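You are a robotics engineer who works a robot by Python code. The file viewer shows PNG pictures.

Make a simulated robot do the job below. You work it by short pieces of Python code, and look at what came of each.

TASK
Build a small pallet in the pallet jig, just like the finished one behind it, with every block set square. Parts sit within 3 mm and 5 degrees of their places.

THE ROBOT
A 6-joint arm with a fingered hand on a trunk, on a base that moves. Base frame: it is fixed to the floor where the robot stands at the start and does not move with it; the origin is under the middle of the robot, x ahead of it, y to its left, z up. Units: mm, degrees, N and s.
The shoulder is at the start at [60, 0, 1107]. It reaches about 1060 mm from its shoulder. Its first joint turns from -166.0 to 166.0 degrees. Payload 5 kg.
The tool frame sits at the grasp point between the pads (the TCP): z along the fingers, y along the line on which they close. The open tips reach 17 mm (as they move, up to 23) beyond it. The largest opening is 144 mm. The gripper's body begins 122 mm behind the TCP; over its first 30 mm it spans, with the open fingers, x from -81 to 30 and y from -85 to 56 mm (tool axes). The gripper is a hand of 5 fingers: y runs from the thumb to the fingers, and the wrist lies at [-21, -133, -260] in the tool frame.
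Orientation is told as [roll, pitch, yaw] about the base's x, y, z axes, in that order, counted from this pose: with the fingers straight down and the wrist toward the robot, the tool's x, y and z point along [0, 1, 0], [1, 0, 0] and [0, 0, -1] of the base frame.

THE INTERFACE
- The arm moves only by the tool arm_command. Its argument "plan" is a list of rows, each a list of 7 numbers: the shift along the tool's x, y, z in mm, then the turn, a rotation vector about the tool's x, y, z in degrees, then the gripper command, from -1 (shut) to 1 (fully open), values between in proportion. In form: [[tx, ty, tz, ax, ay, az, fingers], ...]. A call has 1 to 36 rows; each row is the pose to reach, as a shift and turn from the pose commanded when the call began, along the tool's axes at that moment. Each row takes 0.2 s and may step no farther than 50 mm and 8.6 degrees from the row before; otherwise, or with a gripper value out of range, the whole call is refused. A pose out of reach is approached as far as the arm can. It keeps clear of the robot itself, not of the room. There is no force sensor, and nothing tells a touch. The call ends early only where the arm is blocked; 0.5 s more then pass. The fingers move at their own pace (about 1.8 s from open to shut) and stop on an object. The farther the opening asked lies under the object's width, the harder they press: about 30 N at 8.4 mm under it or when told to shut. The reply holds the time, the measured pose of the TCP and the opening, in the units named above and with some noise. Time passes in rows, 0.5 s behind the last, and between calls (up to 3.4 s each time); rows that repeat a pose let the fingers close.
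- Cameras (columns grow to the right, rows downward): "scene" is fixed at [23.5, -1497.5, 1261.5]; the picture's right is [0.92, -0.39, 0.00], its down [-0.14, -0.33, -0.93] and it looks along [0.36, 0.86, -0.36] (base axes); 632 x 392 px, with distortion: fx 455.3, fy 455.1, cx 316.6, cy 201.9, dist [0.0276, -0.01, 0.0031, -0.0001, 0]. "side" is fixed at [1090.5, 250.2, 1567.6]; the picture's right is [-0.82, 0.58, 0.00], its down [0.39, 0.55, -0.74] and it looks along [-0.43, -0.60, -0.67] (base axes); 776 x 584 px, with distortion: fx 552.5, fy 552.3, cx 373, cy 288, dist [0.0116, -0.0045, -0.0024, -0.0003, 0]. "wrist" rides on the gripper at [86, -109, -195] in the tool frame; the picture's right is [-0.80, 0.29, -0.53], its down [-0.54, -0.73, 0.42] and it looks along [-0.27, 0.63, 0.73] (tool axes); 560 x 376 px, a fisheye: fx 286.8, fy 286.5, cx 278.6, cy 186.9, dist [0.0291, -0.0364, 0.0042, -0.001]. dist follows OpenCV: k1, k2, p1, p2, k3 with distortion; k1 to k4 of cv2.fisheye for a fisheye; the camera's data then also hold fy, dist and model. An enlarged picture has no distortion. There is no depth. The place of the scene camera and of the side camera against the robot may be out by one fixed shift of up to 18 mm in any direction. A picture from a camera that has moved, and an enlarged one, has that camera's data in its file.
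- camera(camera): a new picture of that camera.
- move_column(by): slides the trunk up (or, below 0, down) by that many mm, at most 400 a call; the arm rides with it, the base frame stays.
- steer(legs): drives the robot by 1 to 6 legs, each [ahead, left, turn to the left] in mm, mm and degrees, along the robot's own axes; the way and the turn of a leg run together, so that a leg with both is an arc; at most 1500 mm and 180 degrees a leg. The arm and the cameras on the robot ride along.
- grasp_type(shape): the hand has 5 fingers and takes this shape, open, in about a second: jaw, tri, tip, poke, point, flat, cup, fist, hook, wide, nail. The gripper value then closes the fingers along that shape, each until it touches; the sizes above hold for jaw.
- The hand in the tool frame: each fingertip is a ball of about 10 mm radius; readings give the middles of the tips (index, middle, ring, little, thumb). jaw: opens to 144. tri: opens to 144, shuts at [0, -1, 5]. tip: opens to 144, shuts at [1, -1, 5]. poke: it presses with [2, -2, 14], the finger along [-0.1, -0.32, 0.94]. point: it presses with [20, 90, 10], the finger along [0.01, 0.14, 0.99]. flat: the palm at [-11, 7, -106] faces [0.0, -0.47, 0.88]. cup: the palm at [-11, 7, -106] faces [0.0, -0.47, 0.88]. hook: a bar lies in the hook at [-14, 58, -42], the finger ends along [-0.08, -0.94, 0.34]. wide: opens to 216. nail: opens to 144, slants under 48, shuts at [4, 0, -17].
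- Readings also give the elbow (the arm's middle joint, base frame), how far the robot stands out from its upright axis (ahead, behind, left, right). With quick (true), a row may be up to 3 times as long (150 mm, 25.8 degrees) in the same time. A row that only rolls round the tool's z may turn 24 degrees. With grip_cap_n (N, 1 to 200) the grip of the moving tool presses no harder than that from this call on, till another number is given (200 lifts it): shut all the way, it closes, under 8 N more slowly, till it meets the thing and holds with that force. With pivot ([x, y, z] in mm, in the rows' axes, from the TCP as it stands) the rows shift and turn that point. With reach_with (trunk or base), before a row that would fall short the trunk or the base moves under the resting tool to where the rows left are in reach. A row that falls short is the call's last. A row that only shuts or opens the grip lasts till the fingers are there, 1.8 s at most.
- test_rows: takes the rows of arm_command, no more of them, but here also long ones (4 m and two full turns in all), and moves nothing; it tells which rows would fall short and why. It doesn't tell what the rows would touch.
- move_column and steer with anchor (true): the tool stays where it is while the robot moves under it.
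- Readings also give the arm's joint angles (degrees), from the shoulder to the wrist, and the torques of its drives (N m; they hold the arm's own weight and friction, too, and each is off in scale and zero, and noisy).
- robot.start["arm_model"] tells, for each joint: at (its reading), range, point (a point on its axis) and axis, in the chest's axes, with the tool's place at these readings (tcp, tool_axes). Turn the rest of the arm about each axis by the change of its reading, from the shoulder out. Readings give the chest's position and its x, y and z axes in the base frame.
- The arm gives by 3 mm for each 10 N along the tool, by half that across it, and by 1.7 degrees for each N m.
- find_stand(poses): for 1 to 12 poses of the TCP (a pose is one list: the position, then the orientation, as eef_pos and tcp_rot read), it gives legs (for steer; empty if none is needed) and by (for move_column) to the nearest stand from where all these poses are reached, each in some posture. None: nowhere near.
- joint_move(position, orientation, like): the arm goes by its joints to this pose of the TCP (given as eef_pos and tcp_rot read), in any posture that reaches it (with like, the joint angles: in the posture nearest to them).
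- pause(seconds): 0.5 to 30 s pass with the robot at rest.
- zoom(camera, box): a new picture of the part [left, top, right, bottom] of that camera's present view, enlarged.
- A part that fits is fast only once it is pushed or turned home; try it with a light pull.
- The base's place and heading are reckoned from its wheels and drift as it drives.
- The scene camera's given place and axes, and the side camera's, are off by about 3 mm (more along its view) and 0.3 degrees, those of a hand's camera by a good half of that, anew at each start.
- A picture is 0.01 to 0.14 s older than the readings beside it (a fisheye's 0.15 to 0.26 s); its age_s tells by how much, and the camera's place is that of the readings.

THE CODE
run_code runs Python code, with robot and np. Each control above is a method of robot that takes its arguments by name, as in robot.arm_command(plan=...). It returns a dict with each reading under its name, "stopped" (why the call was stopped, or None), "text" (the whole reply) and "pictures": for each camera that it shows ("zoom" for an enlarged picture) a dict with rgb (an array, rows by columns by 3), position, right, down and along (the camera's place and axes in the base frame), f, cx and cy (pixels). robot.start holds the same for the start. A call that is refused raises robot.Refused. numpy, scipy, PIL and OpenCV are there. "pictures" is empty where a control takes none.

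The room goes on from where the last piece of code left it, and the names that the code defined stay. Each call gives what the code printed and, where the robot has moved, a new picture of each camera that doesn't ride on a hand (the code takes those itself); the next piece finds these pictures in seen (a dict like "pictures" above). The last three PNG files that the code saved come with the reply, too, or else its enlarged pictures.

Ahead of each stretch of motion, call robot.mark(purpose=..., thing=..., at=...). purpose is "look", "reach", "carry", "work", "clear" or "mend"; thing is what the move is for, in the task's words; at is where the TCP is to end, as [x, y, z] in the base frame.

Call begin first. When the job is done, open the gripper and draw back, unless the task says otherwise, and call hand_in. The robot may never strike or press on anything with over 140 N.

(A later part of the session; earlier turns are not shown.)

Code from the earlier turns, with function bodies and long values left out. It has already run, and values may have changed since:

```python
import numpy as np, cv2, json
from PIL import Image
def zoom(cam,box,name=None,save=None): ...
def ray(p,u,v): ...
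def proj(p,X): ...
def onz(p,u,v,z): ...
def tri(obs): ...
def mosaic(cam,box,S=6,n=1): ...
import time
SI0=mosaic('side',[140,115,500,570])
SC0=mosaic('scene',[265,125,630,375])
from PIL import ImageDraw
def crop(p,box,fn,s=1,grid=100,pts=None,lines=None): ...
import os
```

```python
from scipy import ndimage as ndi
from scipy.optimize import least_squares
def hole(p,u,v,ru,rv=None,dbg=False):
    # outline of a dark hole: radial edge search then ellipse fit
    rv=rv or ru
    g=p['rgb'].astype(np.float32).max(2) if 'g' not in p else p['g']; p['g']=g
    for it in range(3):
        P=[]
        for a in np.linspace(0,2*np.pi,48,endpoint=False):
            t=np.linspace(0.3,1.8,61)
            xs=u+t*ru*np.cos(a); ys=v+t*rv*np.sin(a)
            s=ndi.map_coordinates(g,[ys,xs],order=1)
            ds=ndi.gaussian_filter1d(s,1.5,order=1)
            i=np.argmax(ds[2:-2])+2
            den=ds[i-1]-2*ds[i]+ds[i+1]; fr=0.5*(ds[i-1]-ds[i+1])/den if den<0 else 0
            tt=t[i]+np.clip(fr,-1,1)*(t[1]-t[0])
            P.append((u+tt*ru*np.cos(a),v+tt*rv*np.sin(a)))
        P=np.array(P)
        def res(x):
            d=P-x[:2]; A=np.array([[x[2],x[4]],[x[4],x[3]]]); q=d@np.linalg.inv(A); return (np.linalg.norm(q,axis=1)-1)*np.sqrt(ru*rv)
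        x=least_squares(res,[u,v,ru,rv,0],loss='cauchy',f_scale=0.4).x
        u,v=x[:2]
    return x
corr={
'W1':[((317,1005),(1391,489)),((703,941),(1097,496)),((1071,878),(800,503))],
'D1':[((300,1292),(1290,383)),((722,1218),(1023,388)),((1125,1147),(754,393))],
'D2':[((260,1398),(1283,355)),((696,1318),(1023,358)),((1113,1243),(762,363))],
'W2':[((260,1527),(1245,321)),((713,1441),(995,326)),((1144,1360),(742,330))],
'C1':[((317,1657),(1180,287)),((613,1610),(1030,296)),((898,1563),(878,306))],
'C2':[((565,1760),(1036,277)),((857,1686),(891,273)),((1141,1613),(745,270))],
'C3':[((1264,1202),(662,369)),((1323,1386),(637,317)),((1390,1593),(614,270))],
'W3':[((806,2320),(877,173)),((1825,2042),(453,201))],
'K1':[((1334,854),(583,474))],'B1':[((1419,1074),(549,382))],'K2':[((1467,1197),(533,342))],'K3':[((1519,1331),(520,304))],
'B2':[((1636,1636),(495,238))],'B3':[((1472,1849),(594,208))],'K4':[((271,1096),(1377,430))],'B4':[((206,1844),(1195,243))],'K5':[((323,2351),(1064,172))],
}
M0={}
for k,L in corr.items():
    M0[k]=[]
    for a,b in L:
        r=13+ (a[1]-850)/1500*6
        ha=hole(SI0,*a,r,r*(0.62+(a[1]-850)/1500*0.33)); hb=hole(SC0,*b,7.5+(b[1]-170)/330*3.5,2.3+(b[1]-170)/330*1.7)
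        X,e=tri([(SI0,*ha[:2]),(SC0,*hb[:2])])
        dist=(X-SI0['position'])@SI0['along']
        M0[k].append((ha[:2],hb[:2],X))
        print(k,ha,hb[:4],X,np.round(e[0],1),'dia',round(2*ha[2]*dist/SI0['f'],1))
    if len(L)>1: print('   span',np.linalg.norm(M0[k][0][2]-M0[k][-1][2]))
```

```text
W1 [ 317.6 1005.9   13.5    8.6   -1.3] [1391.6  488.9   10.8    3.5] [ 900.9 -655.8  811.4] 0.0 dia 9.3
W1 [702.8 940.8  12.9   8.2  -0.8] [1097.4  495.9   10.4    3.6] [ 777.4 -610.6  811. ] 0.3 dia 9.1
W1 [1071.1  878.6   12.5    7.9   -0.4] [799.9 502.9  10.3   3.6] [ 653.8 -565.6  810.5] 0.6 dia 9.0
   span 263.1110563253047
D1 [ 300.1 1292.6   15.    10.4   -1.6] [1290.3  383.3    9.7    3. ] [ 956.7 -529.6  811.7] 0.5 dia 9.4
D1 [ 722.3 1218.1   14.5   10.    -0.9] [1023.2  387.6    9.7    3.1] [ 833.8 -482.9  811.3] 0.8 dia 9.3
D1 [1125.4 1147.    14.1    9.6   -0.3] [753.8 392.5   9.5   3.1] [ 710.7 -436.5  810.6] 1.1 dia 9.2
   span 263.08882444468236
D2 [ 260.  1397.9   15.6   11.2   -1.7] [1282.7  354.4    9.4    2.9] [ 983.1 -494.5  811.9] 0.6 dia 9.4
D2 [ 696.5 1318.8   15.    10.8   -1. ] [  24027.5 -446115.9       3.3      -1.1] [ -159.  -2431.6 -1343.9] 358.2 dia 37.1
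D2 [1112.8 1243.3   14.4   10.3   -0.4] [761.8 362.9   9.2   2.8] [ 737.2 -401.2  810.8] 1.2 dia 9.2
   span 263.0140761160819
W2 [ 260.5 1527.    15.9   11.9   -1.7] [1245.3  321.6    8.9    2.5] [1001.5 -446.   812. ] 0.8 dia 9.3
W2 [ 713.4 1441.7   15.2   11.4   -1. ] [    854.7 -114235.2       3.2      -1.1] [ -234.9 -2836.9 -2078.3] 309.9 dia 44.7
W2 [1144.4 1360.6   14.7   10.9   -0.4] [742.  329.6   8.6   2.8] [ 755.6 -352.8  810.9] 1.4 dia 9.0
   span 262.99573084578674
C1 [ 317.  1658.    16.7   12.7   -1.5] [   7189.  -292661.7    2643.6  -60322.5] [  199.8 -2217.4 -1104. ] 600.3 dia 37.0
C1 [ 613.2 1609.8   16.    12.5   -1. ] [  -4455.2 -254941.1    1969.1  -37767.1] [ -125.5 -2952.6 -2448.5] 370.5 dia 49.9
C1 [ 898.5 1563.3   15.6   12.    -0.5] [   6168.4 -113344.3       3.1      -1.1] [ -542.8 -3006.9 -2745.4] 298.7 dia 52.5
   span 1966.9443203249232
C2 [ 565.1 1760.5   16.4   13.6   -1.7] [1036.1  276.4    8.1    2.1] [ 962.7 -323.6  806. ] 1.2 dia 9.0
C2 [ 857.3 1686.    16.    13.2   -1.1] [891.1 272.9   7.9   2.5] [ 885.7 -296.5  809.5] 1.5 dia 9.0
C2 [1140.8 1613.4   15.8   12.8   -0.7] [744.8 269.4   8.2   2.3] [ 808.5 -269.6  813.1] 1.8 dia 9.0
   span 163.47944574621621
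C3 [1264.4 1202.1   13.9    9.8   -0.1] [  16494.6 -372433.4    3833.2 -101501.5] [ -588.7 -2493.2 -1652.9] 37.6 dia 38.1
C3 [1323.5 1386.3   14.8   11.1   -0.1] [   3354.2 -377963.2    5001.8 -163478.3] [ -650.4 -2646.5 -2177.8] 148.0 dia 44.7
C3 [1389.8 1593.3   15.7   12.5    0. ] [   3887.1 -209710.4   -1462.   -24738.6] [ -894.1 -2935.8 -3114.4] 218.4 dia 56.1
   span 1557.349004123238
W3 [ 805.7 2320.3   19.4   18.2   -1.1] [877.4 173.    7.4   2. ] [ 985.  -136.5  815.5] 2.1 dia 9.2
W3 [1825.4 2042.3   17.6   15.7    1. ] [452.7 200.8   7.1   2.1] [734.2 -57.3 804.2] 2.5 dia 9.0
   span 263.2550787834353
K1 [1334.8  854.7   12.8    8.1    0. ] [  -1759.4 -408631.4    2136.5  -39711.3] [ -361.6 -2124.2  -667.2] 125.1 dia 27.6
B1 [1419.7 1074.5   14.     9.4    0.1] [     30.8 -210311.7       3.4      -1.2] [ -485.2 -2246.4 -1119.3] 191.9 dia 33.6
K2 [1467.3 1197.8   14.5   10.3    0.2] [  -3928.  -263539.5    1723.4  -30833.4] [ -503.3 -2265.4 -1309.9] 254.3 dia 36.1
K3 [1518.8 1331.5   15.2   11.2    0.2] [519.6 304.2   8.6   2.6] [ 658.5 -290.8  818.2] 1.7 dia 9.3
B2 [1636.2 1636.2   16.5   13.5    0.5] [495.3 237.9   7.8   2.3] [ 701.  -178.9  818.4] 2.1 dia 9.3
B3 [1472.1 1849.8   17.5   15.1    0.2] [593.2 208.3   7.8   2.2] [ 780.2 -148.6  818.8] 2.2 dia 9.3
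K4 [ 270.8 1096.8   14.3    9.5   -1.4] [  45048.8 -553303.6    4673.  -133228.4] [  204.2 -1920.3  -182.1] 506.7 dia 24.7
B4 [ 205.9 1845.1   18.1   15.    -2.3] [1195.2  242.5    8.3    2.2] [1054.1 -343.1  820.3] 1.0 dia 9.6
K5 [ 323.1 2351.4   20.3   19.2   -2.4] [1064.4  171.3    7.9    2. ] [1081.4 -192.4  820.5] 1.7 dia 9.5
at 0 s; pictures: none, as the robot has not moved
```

```python
def hole(p,u,v,ru,rv=None,sign=1,lo=0.4,hi=1.7):
    rv=rv or ru
    if 'g' not in p: p['g']=p['rgb'].astype(np.float32).max(2)
    g=p['g']
    for it in range(3):
        P=[]
        for a in np.linspace(0,2*np.pi,48,endpoint=False):
            t=np.linspace(lo,hi,61)
            xs=u+t*ru*np.cos(a); ys=v+t*rv*np.sin(a)
            s=ndi.map_coordinates(g,[ys,xs],order=1)*sign
            ds=ndi.gaussian_filter1d(s,2,order=1)
            i=np.argmax(ds[2:-2])+2
            den=ds[i-1]-2*ds[i]+ds[i+1]; fr=0.5*(ds[i-1]-ds[i+1])/den if den<0 else 0
            tt=t[i]+np.clip(fr,-1,1)*(t[1]-t[0])
            P.append((u+tt*ru*np.cos(a),v+tt*rv*np.sin(a)))
        P=np.array(P)
        def res(x):
            d=P-x[:2]; A=np.array([[x[2],x[4]],[x[4],x[3]]]); q=d@np.linalg.inv(A); n=np.linalg.norm(q,axis=1)
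            return (n-1)*np.linalg.norm(d,axis=1)/n
        m=0.5*np.sqrt(ru*rv)*0.7
        x=least_squares(res,[u,v,ru,rv,0],loss='soft_l1',f_scale=0.4,bounds=([u-ru,v-rv,ru*.6,rv*.6,-m],[u+ru,v+rv,ru*1.5,rv*1.6,m])).x
        u,v=x[:2]
    return x
M0={}
for k,L in corr.items():
    M0[k]=[]
    for a,b in L:
        r=13+ (a[1]-850)/1500*6
        ha=hole(SI0,*a,r,r*(0.62+(a[1]-850)/1500*0.33)); hb=hole(SC0,*b,7.5+(b[1]-170)/330*3.2,2.1+(b[1]-170)/330*1.5)
        X,e=tri([(SI0,*ha[:2]),(SC0,*hb[:2])])
        M0[k].append((ha[:2],hb[:2],X))
        print(k,ha[:2],hb[:4],X,np.round(e[0],1))
    if len(L)>1: print('   span',np.linalg.norm(M0[k][0][2]-M0[k][-1][2]))
# finished pallet: holes
sa=[[(192,176),(372,162),(550,146),(728,131),(904,116)],[(181,462),(373,445),(563,427),(752,410),(939,393)],[(168,788),(373,768),(578,748),(780,728),(981,709)]]
sb=[[(1031,575),(864,573),(698,571),(532,570),(367,567)],[(786,295),(645,293),(504,292),(364,291),(224,290)],[(606,89),(484,88),(362,87),(240,86),(119,85)]]
FP=[]
for i in range(3):
  for j in range(5):
    a=((sa[i][j][0])/2+380-.5,sa[i][j][1]/2+80-.5); b=(sb[i][j][0]+950-.5,sb[i][j][1]+650-.5)
    X,e=tri([(SI0,*a),(SC0,*b)]); FP.append((np.array(a),np.array(b),X)); print(i,j,X,round(e[0],1))
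JC=[((38,168),(1136,659)),((863,64),(56,690)),((266,860),(846,74))]
for a,b in JC:
    a=(a[0]/1.5+950-.5,a[1]/1.5+150-.5); b=(b[0]/1.2+50-.5,b[1]/1.2+480-.5); print(tri([(SI0,*a),(SC0,*b)]))
```

```text
W1 [ 317.6 1005.8] [1391.5  488.9   10.8    3.5] [ 900.9 -655.8  811.4] 0.0
W1 [702.8 940.8] [1097.4  495.9   10.4    3.7] [ 777.4 -610.6  811. ] 0.3
W1 [1071.1  878.6] [799.9 502.9  10.3   3.6] [ 653.8 -565.6  810.5] 0.6
   span 263.10423299941004
D1 [ 300.1 1292.6] [1290.3  383.2    9.6    3. ] [ 956.7 -529.6  811.7] 0.5
D1 [ 722.3 1218.1] [1023.2  387.6    9.7    3.1] [ 833.8 -482.9  811.3] 0.8
D1 [1125.4 1147. ] [753.8 392.5   9.5   3.1] [ 710.7 -436.5  810.6] 1.1
   span 263.07862946168626
D2 [ 260.  1397.9] [1282.7  354.4    9.4    2.8] [ 983.1 -494.5  811.9] 0.6
D2 [ 696.5 1318.8] [1023.5  358.4    9.1    2.9] [ 860.4 -447.8  811.5] 0.8
D2 [1112.8 1243.3] [761.8 362.9   9.1   2.9] [ 737.2 -401.2  810.8] 1.2
   span 263.0121610739706
W2 [ 260.6 1527. ] [1245.3  321.6    8.8    2.5] [1001.5 -446.   812. ] 0.8
W2 [ 713.4 1441.7] [994.6 325.3   8.6   2.7] [ 878.7 -399.3  811.6] 1.1
W2 [1144.4 1360.6] [742.  329.6   8.6   2.8] [ 755.6 -352.8  810.9] 1.4
   span 262.99039883283126
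C1 [ 317.1 1658. ] [1180.3  286.1    8.4    2.5] [1006.2 -389.5  814.2] 1.0
C1 [ 613.2 1609.8] [1029.4  295.7    8.3    2.6] [ 930.  -360.5  809.8] 1.2
C1 [ 898.5 1563.3] [877.9 305.2   8.2   2.6] [ 853.8 -331.4  805.3] 1.4
   span 163.30347448778107
C2 [ 565.1 1760.5] [1036.   276.4    8.     2.2] [ 962.6 -323.6  806. ] 1.3
C2 [ 857.3 1686. ] [891.1 272.8   7.9   2.4] [ 885.7 -296.5  809.6] 1.5
C2 [1140.8 1613.4] [744.8 269.5   8.1   2.4] [ 808.5 -269.6  813.1] 1.8
   span 163.43894305068255
C3 [1264.4 1202.1] [662.2 368.4   8.8   2.9] [ 687.5 -388.8  810.7] 1.3
C3 [1323.5 1386.3] [636.7 316.7   8.3   2.6] [ 716.4 -312.5  810.7] 1.6
C3 [1389.8 1593.3] [613.8 269.5   8.    2.4] [ 745.5 -236.   810.9] 1.9
   span 163.44256611089787
W3 [ 805.7 2320.3] [877.4 173.    7.3   2. ] [ 985.  -136.5  815.5] 2.1
W3 [1825.4 2042.3] [452.7 200.8   7.1   2.1] [734.2 -57.3 804.2] 2.5
   span 263.2507210338752
K1 [1334.8  854.7] [582.  473.4  10.2   3.6] [ 573.8 -514.4  818. ] 0.9
B1 [1419.7 1074.6] [546.9 381.6  10.8   3.2] [ 615.9 -402.4  818.1] 1.6
K2 [1467.3 1197.8] [533.2 341.3   9.    2.9] [ 637.3 -346.7  818.2] 1.5
K3 [1518.8 1331.5] [519.5 304.2   8.6   2.6] [ 658.5 -290.8  818.2] 1.7
B2 [1636.2 1636.2] [495.3 237.8   7.9   2.2] [ 701.  -178.9  818.4] 2.1
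B3 [1472.1 1849.8] [593.1 208.4   7.8   2. ] [ 780.2 -148.7  818.8] 2.2
K4 [ 270.8 1096.8] [1377.5  429.7   10.5    3.2] [ 932.7 -612.   819.5] 0.1
B4 [ 205.9 1845.1] [1195.2  242.5    8.1    2.2] [1054.1 -343.1  820.2] 1.1
K5 [ 323.1 2351.4] [1064.3  171.3    7.7    2. ] [1081.4 -192.3  820.5] 1.8
0 0 [  626.  -1140.8   836.4] 1.5
0 1 [  589.1 -1123.5   836. ] 1.5
0 2 [  552.  -1106.6   836. ] 1.3
0 3 [  514.6 -1089.6   835.6] 1.3
0 4 [  477.7 -1072.3   835.6] 1.3
1 0 [  681.1 -1020.7   836.4] 1.1
1 1 [  644.1 -1003.4   836.3] 1.1
1 2 [ 606.9 -986.4  836.1] 0.9
1 3 [ 569.8 -969.4  835.9] 0.8
1 4 [ 532.6 -952.4  835.6] 0.7
2 0 [ 736.1 -900.6  836.6] 0.7
2 1 [ 699.1 -883.5  836.5] 0.6
2 2 [ 661.8 -866.4  836.3] 0.6
2 3 [ 624.7 -849.3  836.2] 0.4
2 4 [ 587.6 -832.2  835.9] 0.4
(array([ 469.7, -953.8,  821.8]), [0.7539495497498334, 0.7539495497499279])
(array([ 227.4, -862.9,  820.7]), [0.3146936088639361, 0.31469360886381786])
(array([ 596.6, -618.9,  822.6]), [0.27803894013456154, 0.2780389401344251])
at 0 s; pictures: none, as the robot has not moved
```

```python
zoom('scene',[0,0,200,140],'sc_hand','a.png')
zoom('side',[560,0,700,105],'si_hand','b.png')
w=robot.camera(camera='wrist'); Image.fromarray(w['pictures']['wrist']['rgb']).resize((1120,752)).save('c.png')
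```

```text
at 0 s; pictures: a.png, b.png, c.png
```

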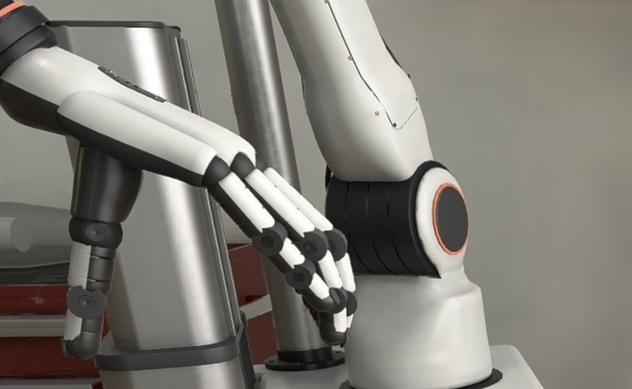

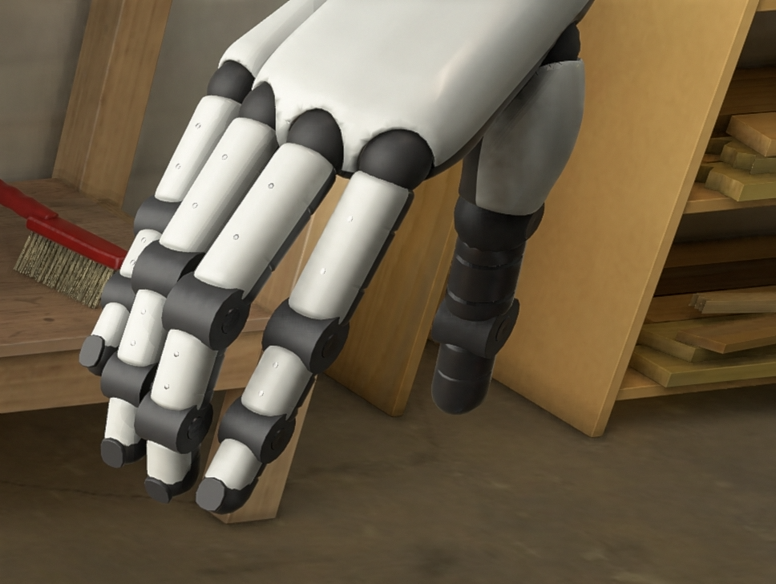

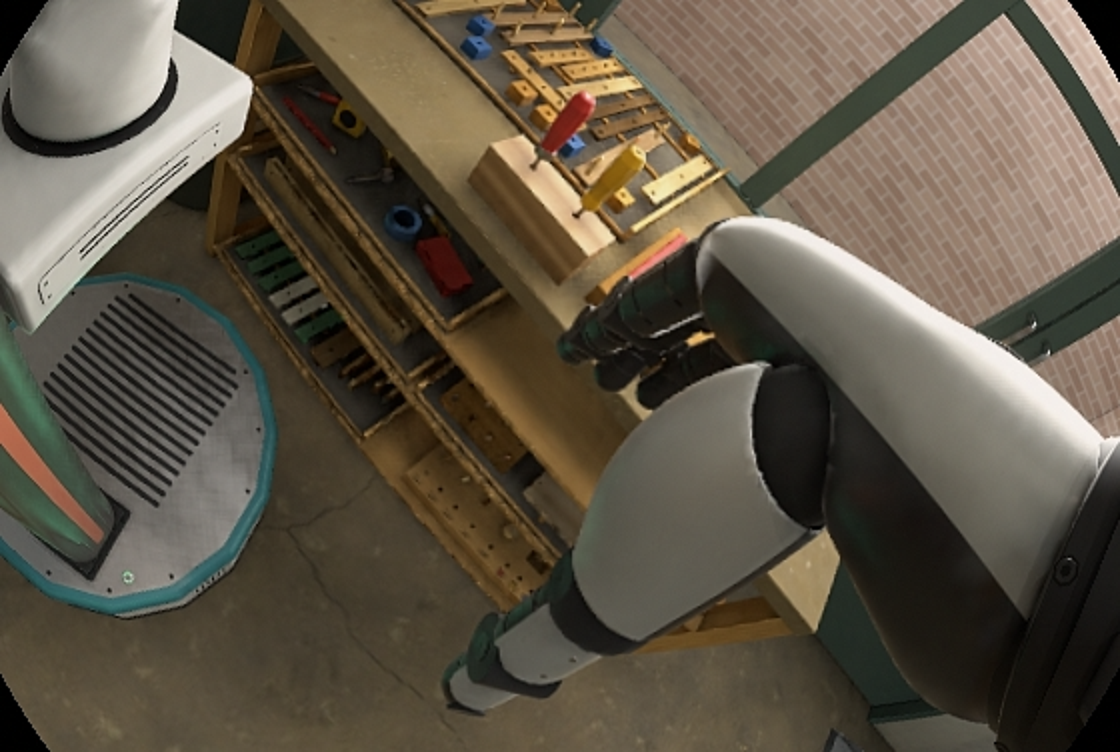

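```python
zoom('side',[480,330,776,584],'si_base','a.png')
zoom('scene',[30,180,330,392],'sc_base','b.png')
zoom('side',[560,60,776,340],'si_chest','c.png')
```

```text
at 0 s; pictures: a.png, b.png, c.png
```

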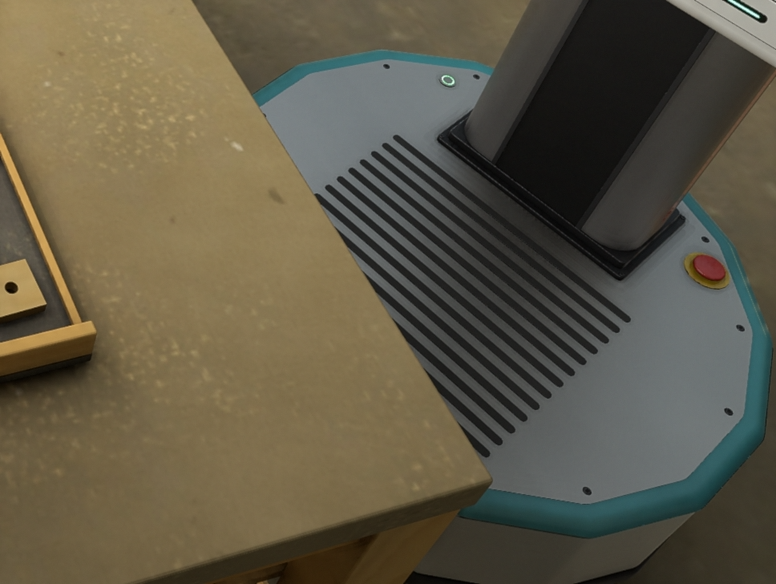

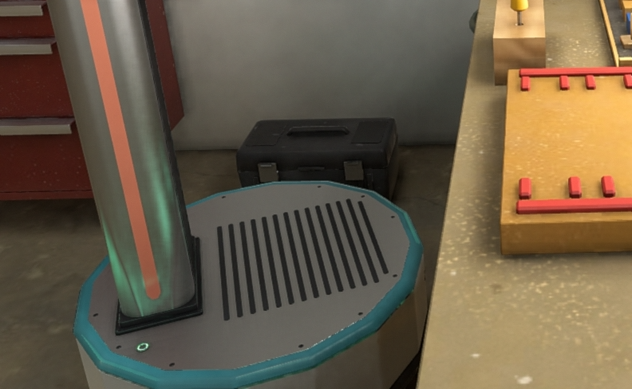

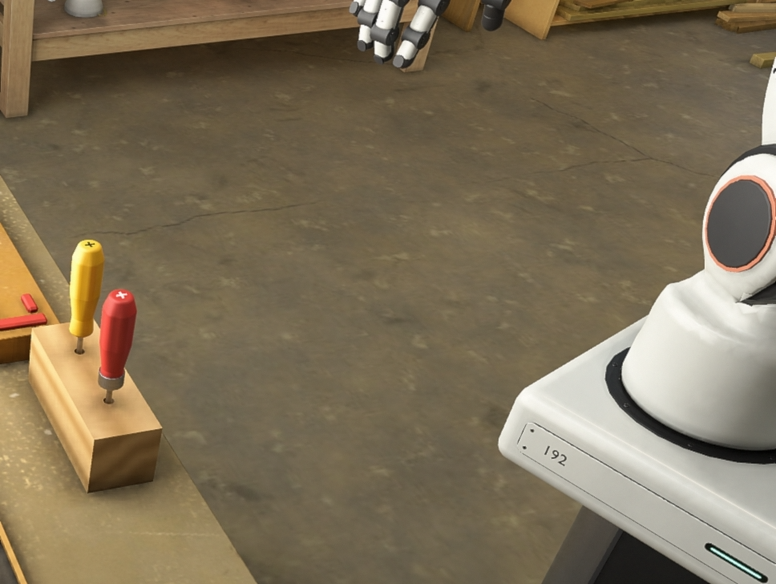

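```python
from scipy.spatial.transform import Rotation as Rot
def Rz(d): return Rot.from_euler('z',d,degrees=True).as_matrix()
TH0=-20.7
RW=Rz(-TH0)   # start base frame -> bench frame
def adj(p,x):
    R=Rot.from_rotvec(np.radians(x[3:6])).as_matrix()
    A=np.stack([p['right'],p['down'],p['along']],1); U,_,V=np.linalg.svd(A); A=U@V
    A=R@RW@A
    q=dict(p); q.update(position=RW@p['position']+x[:3],right=A[:,0],down=A[:,1],along=A[:,2]); return q
obs=[];X0=[];idx={}
for k,L in M0.items():
    idx[k]=[]
    for a,b,X in L: idx[k].append(len(obs)); obs.append((a,b,0.15 if k!='B1' else 2)); X0.append(RW@X)
idx['FP']=[]
for a,b,X in FP: idx['FP'].append(len(obs)); obs.append((a,b,0.5)); X0.append(RW@X)
X0=np.array(X0); oa=np.array([o[0] for o in obs]); ob=np.array([o[1] for o in obs]); sg=np.array([o[2] for o in obs])[:,None]
def resid(x,verbose=False):
    ca=adj(SI0,x[:6]); cb=adj(SC0,x[6:12]); L,Wd=x[12:14]; X=x[14:].reshape(-1,3)
    r=[((proj(ca,X)-oa)/sg).ravel(),((proj(cb,X)-ob)/sg).ravel(),x[:3]/3,x[3:6]/.3,x[6:9]/3,x[9:12]/.3]
    flat=sum([idx[k] for k in ['W1','D1','D2','W2','C3']],[]); r.append((X[flat,2]-X[flat,2].mean())/.1)
    bl=sum([idx[k] for k in ['K1','K2','K3','K4','K5','B1','B2','B3','B4']],[]); r.append((X[bl,2]-X[bl,2].mean())/.1)
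    r.append((X[idx['FP'],2]-X[idx['FP'],2].mean())/.1)
    r.append([(np.linalg.norm(X[idx[k][0]]-X[idx[k][-1]])-L)/.1 for k in ['W1','D1','D2','W2','W3']])
    r.append([(np.linalg.norm(X[idx[k][0]]-X[idx[k][-1]])-Wd)/.1 for k in ['C1','C2','C3']])
    F=X[idx['FP']].reshape(3,5,3)
    r.append((np.linalg.norm(F[0]-F[2],axis=1)-L)/.2); r.append((np.linalg.norm(F[:,0]-F[:,4],axis=1)-Wd)/.3)
    return np.concatenate([np.array(q,float) for q in r])
s=least_squares(resid,np.r_[np.zeros(12),264,164,X0.ravel()],loss='soft_l1')
xb=s.x; print(np.round(xb[:14],2).tolist(),s.cost,len(s.fun))
XB=xb[14:].reshape(-1,3)
for k in idx: print(k,XB[idx[k]].round(1).tolist())
```

```text
[-0.15, -0.12, 0.88, -0.01, 0.04, 0.14, 0.15, 0.12, -0.88, -0.05, 0.14, -0.21, 263.51, 163.74] 13.55459657343943 255
W1 [[1076.8, -298.7, 809.1], [945.0, -300.2, 809.1], [813.3, -301.6, 809.1]]
D1 [[1084.6, -161.0, 809.0], [952.8, -160.7, 809.1], [821.0, -160.6, 809.0]]
D2 [[1097.0, -118.8, 809.1], [965.2, -118.4, 809.1], [833.4, -118.2, 809.1]]
W2 [[1097.1, -66.8, 809.1], [965.3, -66.5, 809.2], [833.5, -66.3, 809.1]]
C1 [[1081.5, -12.3, 811.2], [999.7, -12.0, 807.1], [918.0, -11.6, 803.0]]
C2 [[1017.3, 34.2, 803.1], [935.5, 32.4, 807.1], [853.8, 30.4, 811.0]]
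C3 [[782.5, -124.0, 809.1], [782.7, -42.2, 809.1], [782.9, 39.8, 809.1]]
W3 [[972.2, 217.7, 812.4], [709.3, 203.7, 802.8]]
K1 [[720.4, -281.7, 817.0]]
B1 [[720.4, -161.9, 817.0]]
K2 [[720.7, -102.0, 817.0]]
K3 [[720.8, -42.2, 816.9]]
B2 [[721.1, 77.8, 817.0]]
B3 [[784.6, 134.0, 816.9]]
K4 [[1091.1, -246.6, 817.0]]
B4 [[1110.1, 48.2, 816.9]]
K5 [[1082.5, 199.3, 817.0]]
FP [[990.8, -848.4, 835.1], [950.0, -845.5, 835.0], [909.2, -842.7, 835.0], [868.2, -840.2, 835.0], [827.5, -837.1, 835.0], [999.8, -717.0, 835.0], [959.1, -714.0, 835.0], [918.1, -711.3, 835.0], [877.3, -708.6, 835.0], [836.5, -705.9, 835.0], [1008.9, -585.6, 835.0], [968.1, -582.7, 835.0], [927.2, -579.9, 835.0], [886.2, -577.2, 835.0], [845.5, -574.3, 835.0]]
at 0 s; pictures: none, as the robot has not moved
```

```python
def cal(p,cam): return adj(p,xb[:6] if cam=='side' else xb[6:12])
SI=cal(SI0,'side'); SC=cal(SC0,'scene')
def ortho(p,z,a0,a1,b0,b1,s,fn,grid=50,draw=None):
    # picture right = -b (so robot's view), up = +a
    aa=np.arange(a1,a0,-1/s); bb=np.arange(b1,b0,-1/s)
    A,B=np.meshgrid(aa,bb,indexing='ij')
    X=np.stack([A.ravel(),B.ravel(),np.full(A.size,z)],1)-p['position']
    c=np.stack([X@p['right'],X@p['down'],X@p['along']],1)
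    u=(p['f']*c[:,0]/c[:,2]+p['cx']).reshape(A.shape).astype(np.float32); v=(p['f']*c[:,1]/c[:,2]+p['cy']).reshape(A.shape).astype(np.float32)
    im=Image.fromarray(cv2.remap(p['rgb'],u,v,cv2.INTER_CUBIC)); d=ImageDraw.Draw(im)
    if grid:
        for a in range(int(np.ceil(a0/grid))*grid,int(a1),grid):
            y=(a1-a)*s; d.line([(0,y),(10,y)],fill=(0,255,255)); d.text((12,y-5),str(a),fill=(0,255,255))
        for b in range(int(np.ceil(b0/grid))*grid,int(b1),grid):
            x=(b1-b)*s; d.line([(x,0),(x,10)],fill=(0,255,255)); d.text((x+2,10),str(b),fill=(0,255,255))
    if draw:
        for L in draw: d.line([((b1-q[1])*s,(a1-q[0])*s) for q in L],fill=(0,255,0))
    im.save(fn)
ortho(SI,809.1,660,1160,-360,280,2,'a.png')
ortho(SI,821,480,830,-740,-340,3,'b.png')
# some corner points
def P(p,u,v,z): return onz(p,u,v,z).round(1)
print('W1',[P(SI,*q,809.1) for q in [(264,982),(265,1048),(1112,841),(1131,902)]])
print('D1',[P(SI,*q,809.1) for q in [(242,1275),(243,1331),(1172,1113),(1187,1163)]])
print('C3',[P(SI,*q,809.1) for q in [(1200,1175),(1306,1156),(1343,1655),(1467,1631)]])
print('K3',[P(SI,*q,817) for q in [(1448,1302),(1559,1281),(1479,1385),(1591,1362)]])
def vert(p,u,v,xy):
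    o,d=ray(p,u,v); t=((np.array(xy)-o[:2])@d[:2])/(d[:2]@d[:2]); return (o+t*d).round(1)
print('K3 bottom',vert(SI,1478,1434,P(SI,1479,1385,817)[:2]))
print('C3 bottom',vert(SI,1345,1672,P(SI,1343,1655,809.1)[:2]))
print('W1 bottom',vert(SI,1130,918,P(SI,1131,902,809.1)[:2]))
c=P(SC,316+950,614+650,835); print('FP corner',c,[vert(SC,u+950,v+650,c[:2]) for u,v in [(312,643),(307,672),(296,750),(293,776)]])
for a,b in JC:
    a=(a[0]/1.5+950-.5,a[1]/1.5+150-.5); b=(b[0]/1.2+50-.5,b[1]/1.2+480-.5); print(tri([(SI,*a),(SC,*b)]))
print('jig bottom',vert(SC,60/1.2+50,809/1.2+480,[519.8,-728]))
# dowels
for nm,a,b in [('BB1',(646,1030),(1088,335)),('BB1',(1047,962),(811,351)),('BB1',(1425,897),(528,370)),('BB2',(226,1914),(1151,164)),('BB2',(756,1803),(921,167)),('BB2',(1256,1698),(692,170)),('BB3',(226,2111),(1120,139)),('BB3',(781,1988),(898,142)),('BB3',(1304,1873),(675,145))]:
    print(nm,tri([(SI,*a),(SC,*b)]))
```

```text
W1 [array([1094.6, -316.2,  809.1]), array([1094.5, -281.1,  809.1]), array([ 795. , -319.1,  809.1]), array([ 795. , -283.3,  809.1])]
D1 [array([1102.2, -173.3,  809.1]), array([1101.9, -148.5,  809.1]), array([ 802.9, -172.5,  809.1]), array([ 803. , -148. ,  809.1])]
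C3 [array([ 800. , -141.5,  809.1]), array([ 764.5, -141.5,  809.1]), array([801.1,  57.6, 809.1]), array([765. ,  58.3, 809.1])]
K3 [array([738.7, -59.5, 817. ]), array([702.8, -59.5, 817. ]), array([738.6, -24. , 817. ]), array([703.1, -24.5, 817. ])]
K3 bottom [738.5 -24.  794.6]
C3 bottom [800.7  57.7 801.2]
W1 bottom [ 795.7 -283.4  801.7]
FP corner [ 808.  -854.8  835. ] [array([ 808.1, -854.8,  826.4]), array([ 808. , -854.8,  817.7]), array([ 808.1, -854.9,  793.9]), array([ 808.3, -855. ,  785.9])]
(array([ 778.2, -729.3,  821.2]), [0.05322883491000805, 0.05322883490970637])
(array([ 519.6, -729.7,  821.1]), [0.021138105699088784, 0.02113810569923141])
(array([ 778.7, -371.6,  821.5]), [0.16684402274700108, 0.1668440227470847])
jig bottom [ 519.6 -728.   786.2]
BB1 (array([ 965.9, -208.1,  852. ]), [0.4883447138890032, 0.48834471388887857])
BB1 (array([ 834.9, -213.3,  848.2]), [0.0357034760271918, 0.03570347602729509])
BB1 (array([ 703.4, -219.8,  843.6]), [0.1457343175211387, 0.14573431752079172])
BB2 (array([1097.3,   95.1,  849.5]), [0.017593577055114832, 0.017593577054751394])
BB2 (array([965.2,  95.5, 849.7]), [0.23753363703639865, 0.23753363703607103])
BB2 (array([833.9,  95.6, 849.8]), [0.16797992113404178, 0.1679799211340932])
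BB3 (array([1097.3,  150.8,  849.6]), [0.14688914966261937, 0.14688914966295444])
BB3 (array([965.6, 150.9, 849.6]), [0.02199256928862204, 0.021992569288764176])
BB3 (array([833.9, 151.1, 849.7]), [0.0013065244596865337, 0.0013065244596392439])
at 0 s; pictures: a.png, b.png
```

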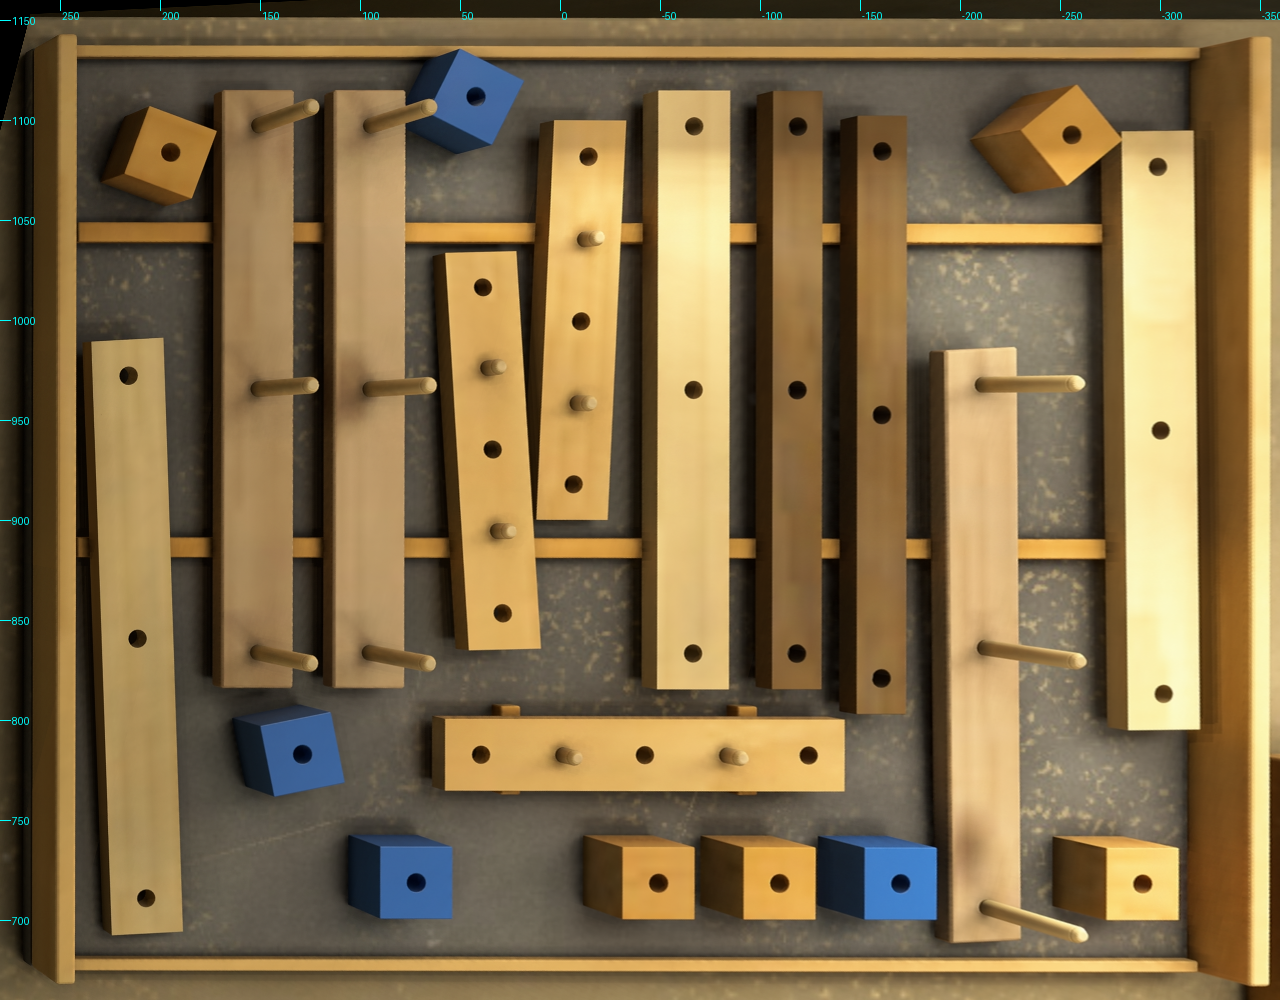

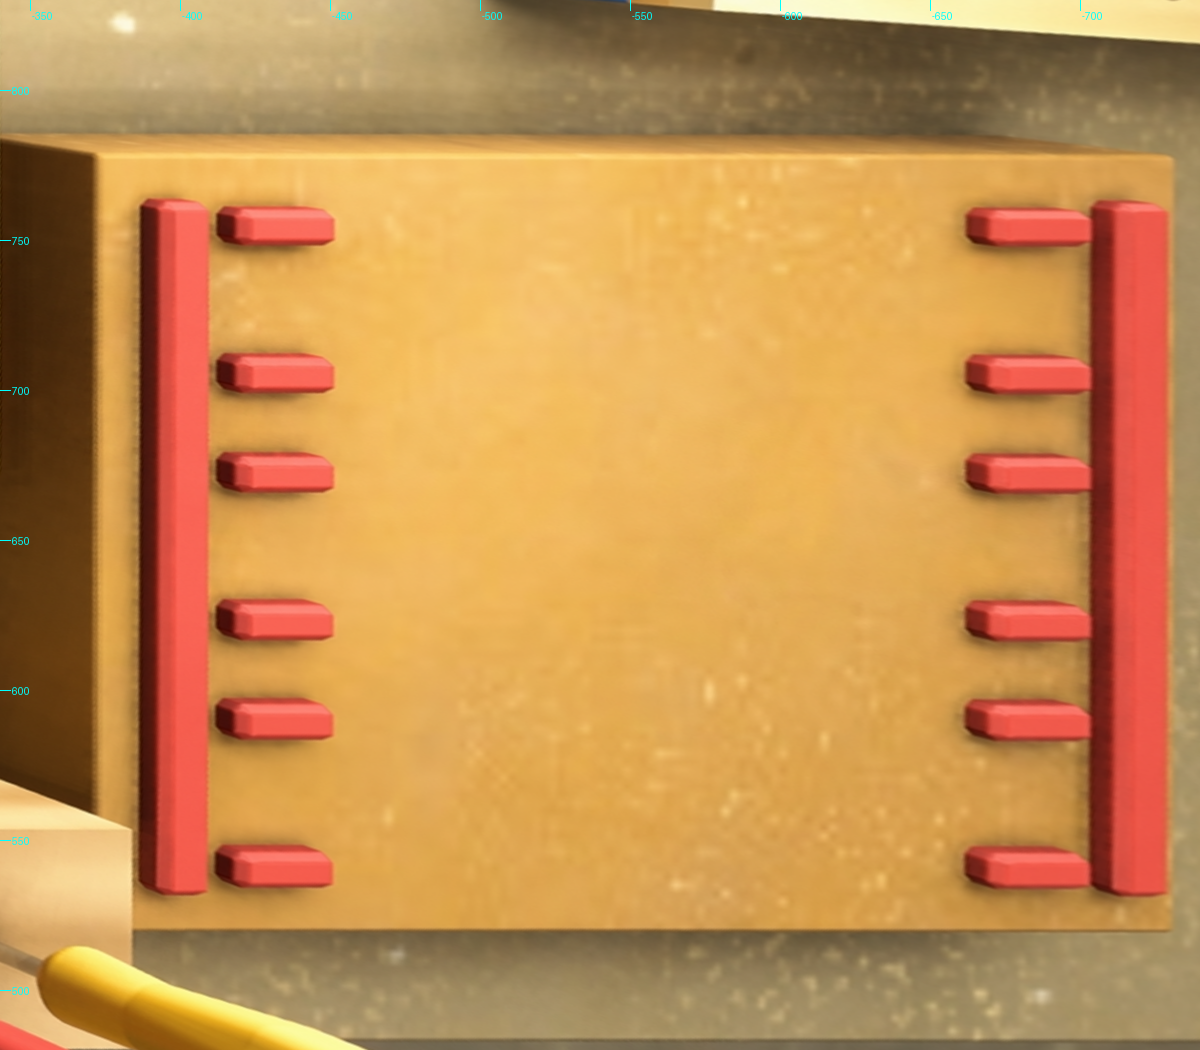

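```python
za=cal(zoom('side',[400,165,530,300]),'side'); zb=cal(zoom('scene',[245,125,355,230]),'scene')
crop(za,[0,0,776,584],'a.png'); crop(zb,[0,0,632,389],'b.png',s=1.5)
t=time.time(); w0=robot.camera(camera='wrist'); print(time.time()-t, w0.keys()); w0=w0['pictures']['wrist']
t=time.time(); wz=robot.zoom(camera='wrist',box=[80,0,330,230])['pictures']['zoom']; print(time.time()-t,{k:v for k,v in wz.items() if k!='rgb'},wz['rgb'].shape)
crop(wz,[0,0,560,376],'c.png',s=2,grid=50)
```

```text
2.042370080947876 dict_keys(['stopped', 'text', 'taken', 'pictures'])
2.2052180767059326 {'position': array([-202.7, -354.7, 1271.4]), 'right': array([ 0.3, -0.8,  0.5]), 'down': array([-0.7, -0.5, -0.4]), 'along': array([ 0.6, -0.3, -0.7]), 'f': 453.8, 'cx': 464.1, 'cy': 457.5, 'age_s': 0.234} (560, 560, 3)
at 0 s; pictures: a.png, b.png, c.png
```

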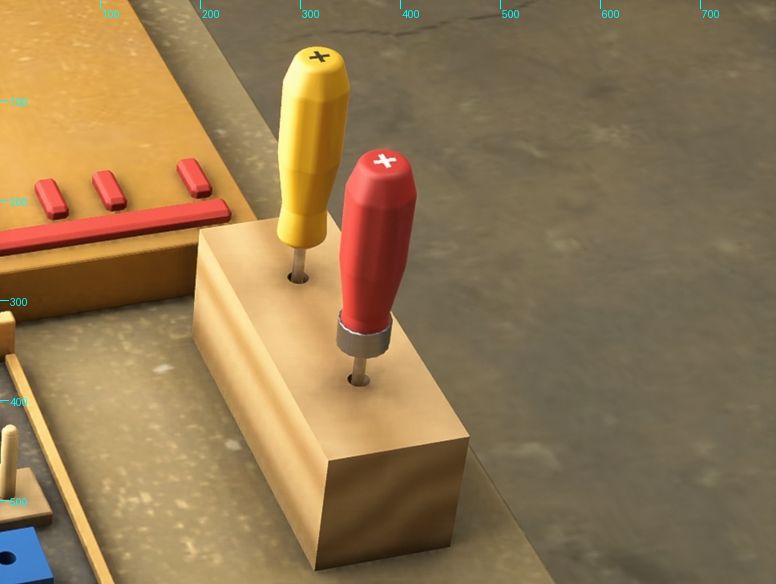

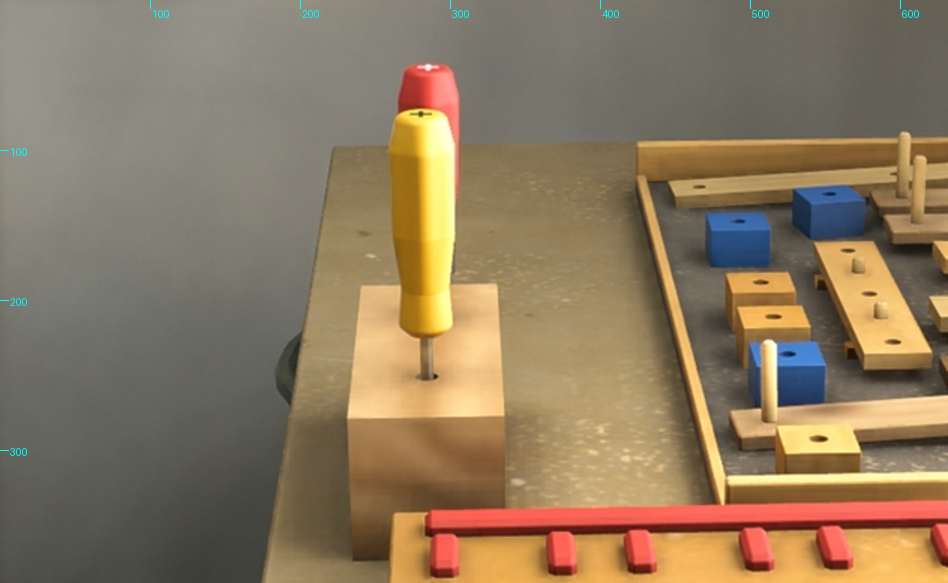

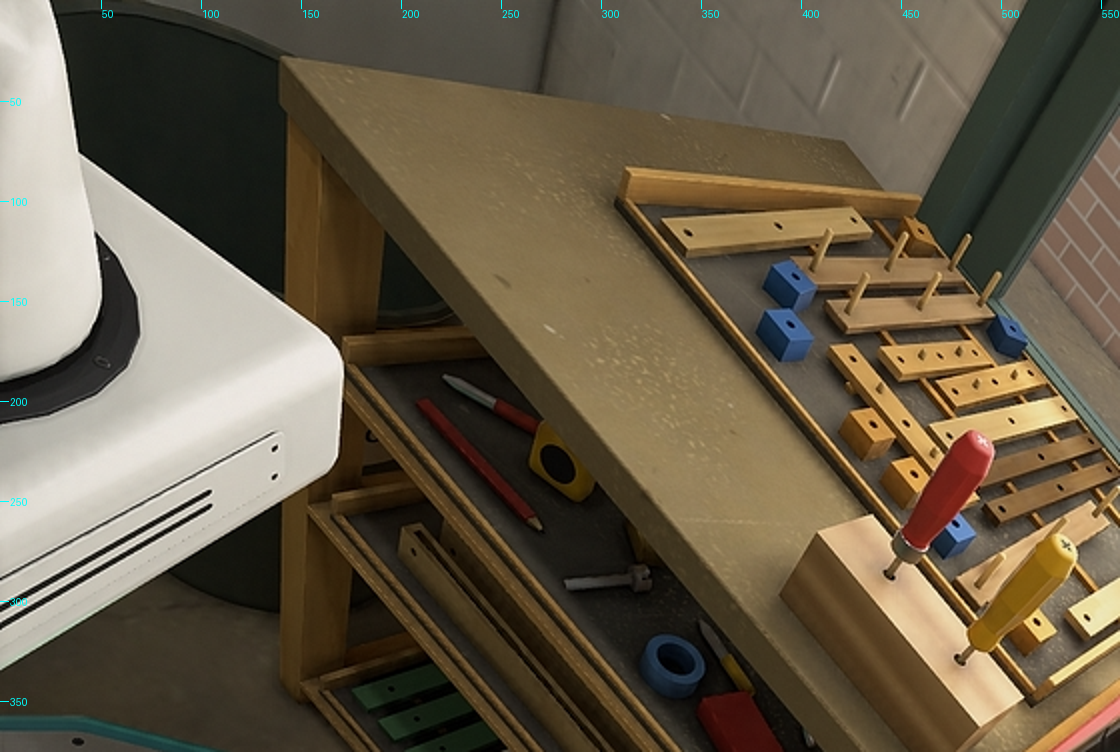

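```python
print('yellow',tri([(za,319,57),(zb,421/1.5,114/1.5)]),'red',tri([(za,384,160),(zb,428/1.5,67/1.5)]))
print('holder',tri([(za,200,229),(zb,505/1.5,416/1.5)]),tri([(za,329,461),(zb,498/1.5,284/1.5)]),tri([(za,469,436),(zb,361/1.5,286/1.5)]))
side=cal(robot.start['pictures']['side'],'side')
print('bench edge',[P(side,u,v,786) for u,v in [(653,539),(392,123),(162,149),(560,392)]])
wq=adj(wz,np.zeros(6))
pts={'W3':((688,233),XB[idx['W3'][1]]),'W3b':((853,220),XB[idx['W3'][0]]),'B3':((795,276),XB[idx['B3'][0]]),'B2':((790,324),XB[idx['B2'][0]]),'K3':((873,425),XB[idx['K3'][0]]),'C3':((849,360),XB[idx['C3'][2]]),'K5':((921,232),XB[idx['K5'][0]]),'B4':((1011,327),XB[idx['B4'][0]]),
 'red':((981,440),tri([(za,384,160),(zb,428/1.5,67/1.5)])[0]),'yel':((1067,545),tri([(za,319,57),(zb,421/1.5,114/1.5)])[0]),'D1':((1001,508),XB[idx['D1'][2]])}
uv=np.array([v[0] for v in pts.values()])/2-.5; XX=np.array([v[1] for v in pts.values()])
f=lambda x:np.r_[(proj(adj(wz,x),XX)-uv).ravel()/.3,x[3:]/.2]
s=least_squares(f,np.zeros(6)); print(s.x.round(2).tolist(),s.fun.round(1))
wq=adj(wz,s.x)
print('bench corner',P(wq,282/2,57/2,786),'leg foot',P(wq,297/2,702/2,0),P(wq,281/2,680/2,0))
for nm,(u,v) in {'leg top':(318,155),'shelf1':(343,362),'shelf2':(308,508),'shelf3':(302,685),'legfront':(305,600)}.items():
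    o,d=ray(wq,u/2,v/2); print(nm,[ (o+d*(bb-o[1])/d[1]).round(0) for bb in (330,350,370)])
```

```text
yellow (array([ 535.8, -289.4,  979.6]), [0.02417317217324597, 0.024173172173324625]) red (array([ 538.4, -200.2,  979.8]), [0.0035168436785526953, 0.003516843678224485])
holder (array([ 570.4, -339.3,  853.9]), [0.33411086158298725, 0.33411086158297637]) (array([ 570.9, -149.3,  853.7]), [0.49072233435114554, 0.49072233435104085]) (array([ 501. , -149.9,  853.8]), [0.08151199397386989, 0.08151199397374313])
bench edge [array([466.3, 391.9, 786. ]), array([ 464.2, -941.6,  786. ]), array([1155.6, -945.6,  786. ]), array([466.7, 129.2, 786. ])]
[9.98, -0.58, 2.72, 0.04, 0.15, 0.02] [-1.5  0.1 -0.8  0.1 -1.   0.7 -0.7  0.4 -0.7 -1.4  5.  -2.4 -2.1 -1.2  1.4  2.4  2.4  1.5 -2.8 -1.2  0.9  1.1  0.2  0.8  0.1]
bench corner [461.8 386.5 786. ] leg foot [470.9 357.5   0. ] [474.1 396.1   0. ]
leg top [array([453., 330., 757.]), array([466., 350., 743.]), array([480., 370., 729.])]
shelf1 [array([483., 330., 570.]), array([498., 350., 551.]), array([513., 370., 532.])]
shelf2 [array([456., 330., 393.]), array([470., 350., 369.]), array([484., 370., 345.])]
shelf3 [array([458., 330.,  81.]), array([472., 350.,  48.]), array([486., 370.,  16.])]
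legfront [array([457., 330., 247.]), array([471., 350., 219.]), array([485., 370., 191.])]
at 0 s; pictures: none, as the robot has not moved
```

```python
AM=robot.start['arm_model']
JI=[0,1,3,4,5,6]
AX=np.array(AM['axis'])[JI]; AX/=np.linalg.norm(AX,axis=1)[:,None]; PT=np.array(AM['point'])[JI]; Q0=np.array(AM['at'])[JI]; RNG=np.array(AM['range'])[JI]
TA=np.array(AM['tool_axes']).T; U,_,V=np.linalg.svd(TA); TA=U@V
def fk(q,full=False):
    R=np.eye(3);t=np.zeros(3);pts=[];axs=[]
    for i in range(6):
        pts.append(R@PT[i]+t); axs.append(R@AX[i])
        Ri=Rot.from_rotvec(AX[i]*np.radians(q[i]-Q0[i])).as_matrix()
        t=R@(PT[i]-Ri@PT[i])+t; R=R@Ri
    p=R@np.array(AM['tcp'])+t
    return (p,R@TA,np.array(pts),np.array(axs)) if full else (p,R@TA)
R0=np.array([[0,1,0],[1,0,0],[0,0,-1.]]).T
def Rrpy(r): return Rot.from_euler('xyz',r,degrees=True).as_matrix()@R0
def rpy(R): return Rot.from_matrix(R@R0.T).as_euler('xyz',degrees=True)
def ik(p,R,q,it=60):
    q=np.array(q,float)
    for k in range(it):
        pp,RR,pts,axs=fk(q,True)
        e=np.r_[p-pp,300*Rot.from_matrix(R@RR.T).as_rotvec()]
        if np.linalg.norm(e)<0.05: break
        J=np.concatenate([np.cross(axs,pp-pts).T,300*axs.T],0)
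        dq=np.degrees(np.linalg.solve(J.T@J+25*np.eye(6),J.T@e)); m=np.abs(dq).max()
        if m>15: dq*=15/m
        q=np.clip(q+dq,RNG[:,0],RNG[:,1])
    return q,np.linalg.norm(e)
for q3 in (2,10,20,30,40):
    q=Q0.copy(); q[2]=q3; _,_,pts,_=fk(q,True); print(q3,np.linalg.norm(pts[4]-pts[1]))
p,R,pts,axs=fk(Q0,True); print('wrist in tool',R.T@(pts[4]-p),R.T@axs[5],R.T@(pts[5]-p))
print(pts, axs.round(3).tolist())
# postures for a typical pose
ch=np.array([134,-100,1106.])
for yaw in (0,-90,90):
  sol=[]
  for k in range(40):
    q,e=ik(np.array([800,-200,805])-ch,Rrpy([0,0,yaw]),np.random.uniform(RNG[:,0],RNG[:,1]))
    if e<0.1 and not any(np.abs(q-s).max()<2 for s in sol): sol.append(q)
  print(yaw,sol)
```

```text
2 765.2485368381087
10 767.9370451843207
20 766.0650377983344
30 758.3945970479722
40 744.9850788868491
wrist in tool [ -21.4 -133.4 -260.2] [0.  0.6 0.8] [ -21.3  -91.2 -204.3]
[[  61.     0.8 -171.5]
 [  61.2    1.     0.2]
 [ -12.9 -118.7  327. ]
 [ -85.1 -235.1  322.1]
 [-224.4 -459.7  232.7]
 [-182.3 -459.7  176.7]] [[-0.001, -0.001, -1.0], [0.85, -0.527, -0.0], [0.85, -0.527, -0.0], [-0.499, -0.805, -0.32], [0.498, -0.83, -0.25], [0.601, -0.001, -0.799]]
0 [array([ 14.5,  32.7, 113.1, -75. , -10.3,  68.4]), array([  14.5,   32.7,  113.1,   99.8,   10.3, -116.8])]
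-90 [array([ -3.2,  43.6,  92.6, -64.2,  66. , 106. ]), array([ -3.2,  43.6,  92.6, 151.8, -66. , -38. ])]
90 [array([  20.5,   55.4,   70.5,   11.1,   86.3, -152.6]), array([  20.5,   55.4,   70.6, -118.6,  -86.3,   77.6])]
at 0 s; pictures: none, as the robot has not moved
```

```python
def wristpos(p,R): return np.array(p)+R@np.array([-21.4,-133.4,-260.2])
def Rg(yaw,tilt=0,roll=0):
    # yaw about vertical, tilt>0: fingers point forward along the closing line; roll about the closing line
    return Rz(yaw)@Rot.from_euler('y',-tilt,degrees=True).as_matrix()@Rot.from_euler('x',roll,degrees=True).as_matrix()@R0
print(Rg(0,10).round(2))
poses={'BB1':((835,-213,810),-90,0),'BB2':((920,95,812),90,0),'BB2m':((920,95,812),-90,0),'BB3':((920,151,812),90,0),'B4':((1110,48,812),-28,10),'K5':((1082,199,812),-20,10),'K4':((1091,-247,812),-40,10),
'C1':((945,-12,810),-90,0),'C1p':((935,-12,810),90,0),'C2':((860,31,812),-90,0),'W1':((920,-300,812),-90,0),'W2':((920,-66,812),-90,0),'W3':((841,210,812),90,0),
'far board':((731,-595,875),0,0),'far corner 0':((731,-682,848),0,0),'far corner -90':((731,-682,848),-90,0),'far corner -90 t':((731,-682,848),-90,8),'far corner 0 t':((731,-682,848),0,10),'mid end':((649,-682,848),0,0),'near corner':((567,-682,848),0,0),'cross':((590,-682,865),-90,0)}
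for k,(p,y,t) in poses.items():
    print(k.ljust(18),[int(np.linalg.norm(wristpos(p,Rg(y,t))-np.array([198,bs,1106]))) for bs in (-150,-100,-50,0,50)])
```

```text
[[ 0.   1.   0.2]
 [ 1.   0.   0. ]
 [ 0.   0.2 -1. ]]
BB1                [620, 616, 617, 621, 630]
BB2                [752, 746, 744, 745, 749]
BB2m               [796, 774, 754, 737, 723]
BB3                [762, 753, 747, 744, 744]
B4                 [793, 777, 765, 756, 751]
K5                 [812, 789, 769, 752, 738]
K4                 [746, 748, 753, 761, 772]
C1                 [775, 759, 746, 736, 729]
C1p                [759, 760, 765, 773, 783]
C2                 [714, 693, 676, 662, 651]
W1                 [701, 704, 711, 720, 734]
W2                 [734, 721, 711, 704, 701]
W3                 [702, 688, 677, 669, 665]
far board          [614, 653, 693, 735, 777]
far corner 0       [682, 723, 765, 808, 852]
far corner -90     [648, 680, 714, 750, 787]
far corner -90 t   [627, 658, 690, 725, 761]
far corner 0 t     [658, 701, 744, 788, 833]
mid end            [638, 681, 726, 771, 817]
near corner        [601, 647, 694, 741, 789]
cross              [544, 582, 621, 662, 704]
at 0 s; pictures: none, as the robot has not moved
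```

```python
robot.mark(purpose='reach',thing='bottom board of the pallet',at=[-132,-447,1078])
r=robot.steer(legs=[[121.5,-47,-20.7]]); print(r['text'])
r=robot.grasp_type(shape='tri'); print(r['text'])
```

```text
time_s: 1.6
eef_pos: [-133.2, -447.7, 1078.6]
tcp_rot: [0.0, -0.2, -20.6]
gripper_width: 143.8
shape: jaw
fingertips: [[8.9, 80.9, 5.2], [-15.8, 82.3, 5.2], [-38.6, 83.1, 1.0], [-61.2, 80.2, -25.9], [0.7, -83.1, 3.8]]
joint angles: [121.8, 17.2, 0.0, 91.6, -6.3, 113.2, -163.4]
joint torques: [-0.73, -23.28, -0.56, -20.76, 2.6, 1.72, -0.3]
elbow: [52.1, -177.4, 1432.2]
trunk travel left (down, up): [-516.0, 74.0]
robot x, y, heading: [109.0, -66.3, -20.4]
stands out: [319.0, 319.0, 319.0, 530.0]
chest position: [107.2, -67.6, 1107.1]
chest axes: [[0.9367, -0.3501, 0.0013], [0.3501, 0.9367, 0.0008], [-0.0015, -0.0003, 1.0]]
time_s: 2.5
eef_pos: [-132.4, -447.6, 1077.7]
tcp_rot: [0.0, -0.1, -20.6]
gripper_width: 142.3
shape: tri
fingertips: [[12.6, 81.3, 4.6], [-12.5, 82.0, 5.8], [-35.9, -9.7, -72.6], [-52.3, -13.9, -80.1], [0.7, -83.1, 3.8]]
joint angles: [121.8, 17.1, 0.0, 91.6, -6.3, 113.1, -163.4]
joint torques: [-0.46, -24.61, -0.65, -20.31, 2.47, 1.67, -0.22]
elbow: [54.1, -175.1, 1430.7]
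trunk travel left (down, up): [-516.0, 74.0]
robot x, y, heading: [109.2, -66.4, -20.3]
stands out: [319.0, 319.0, 319.0, 530.0]
chest position: [107.6, -67.9, 1107.1]
chest axes: [[0.937, -0.3493, 0.0011], [0.3493, 0.937, 0.0009], [-0.0013, -0.0004, 1.0]]
at 2 s; pictures: scene, side
```

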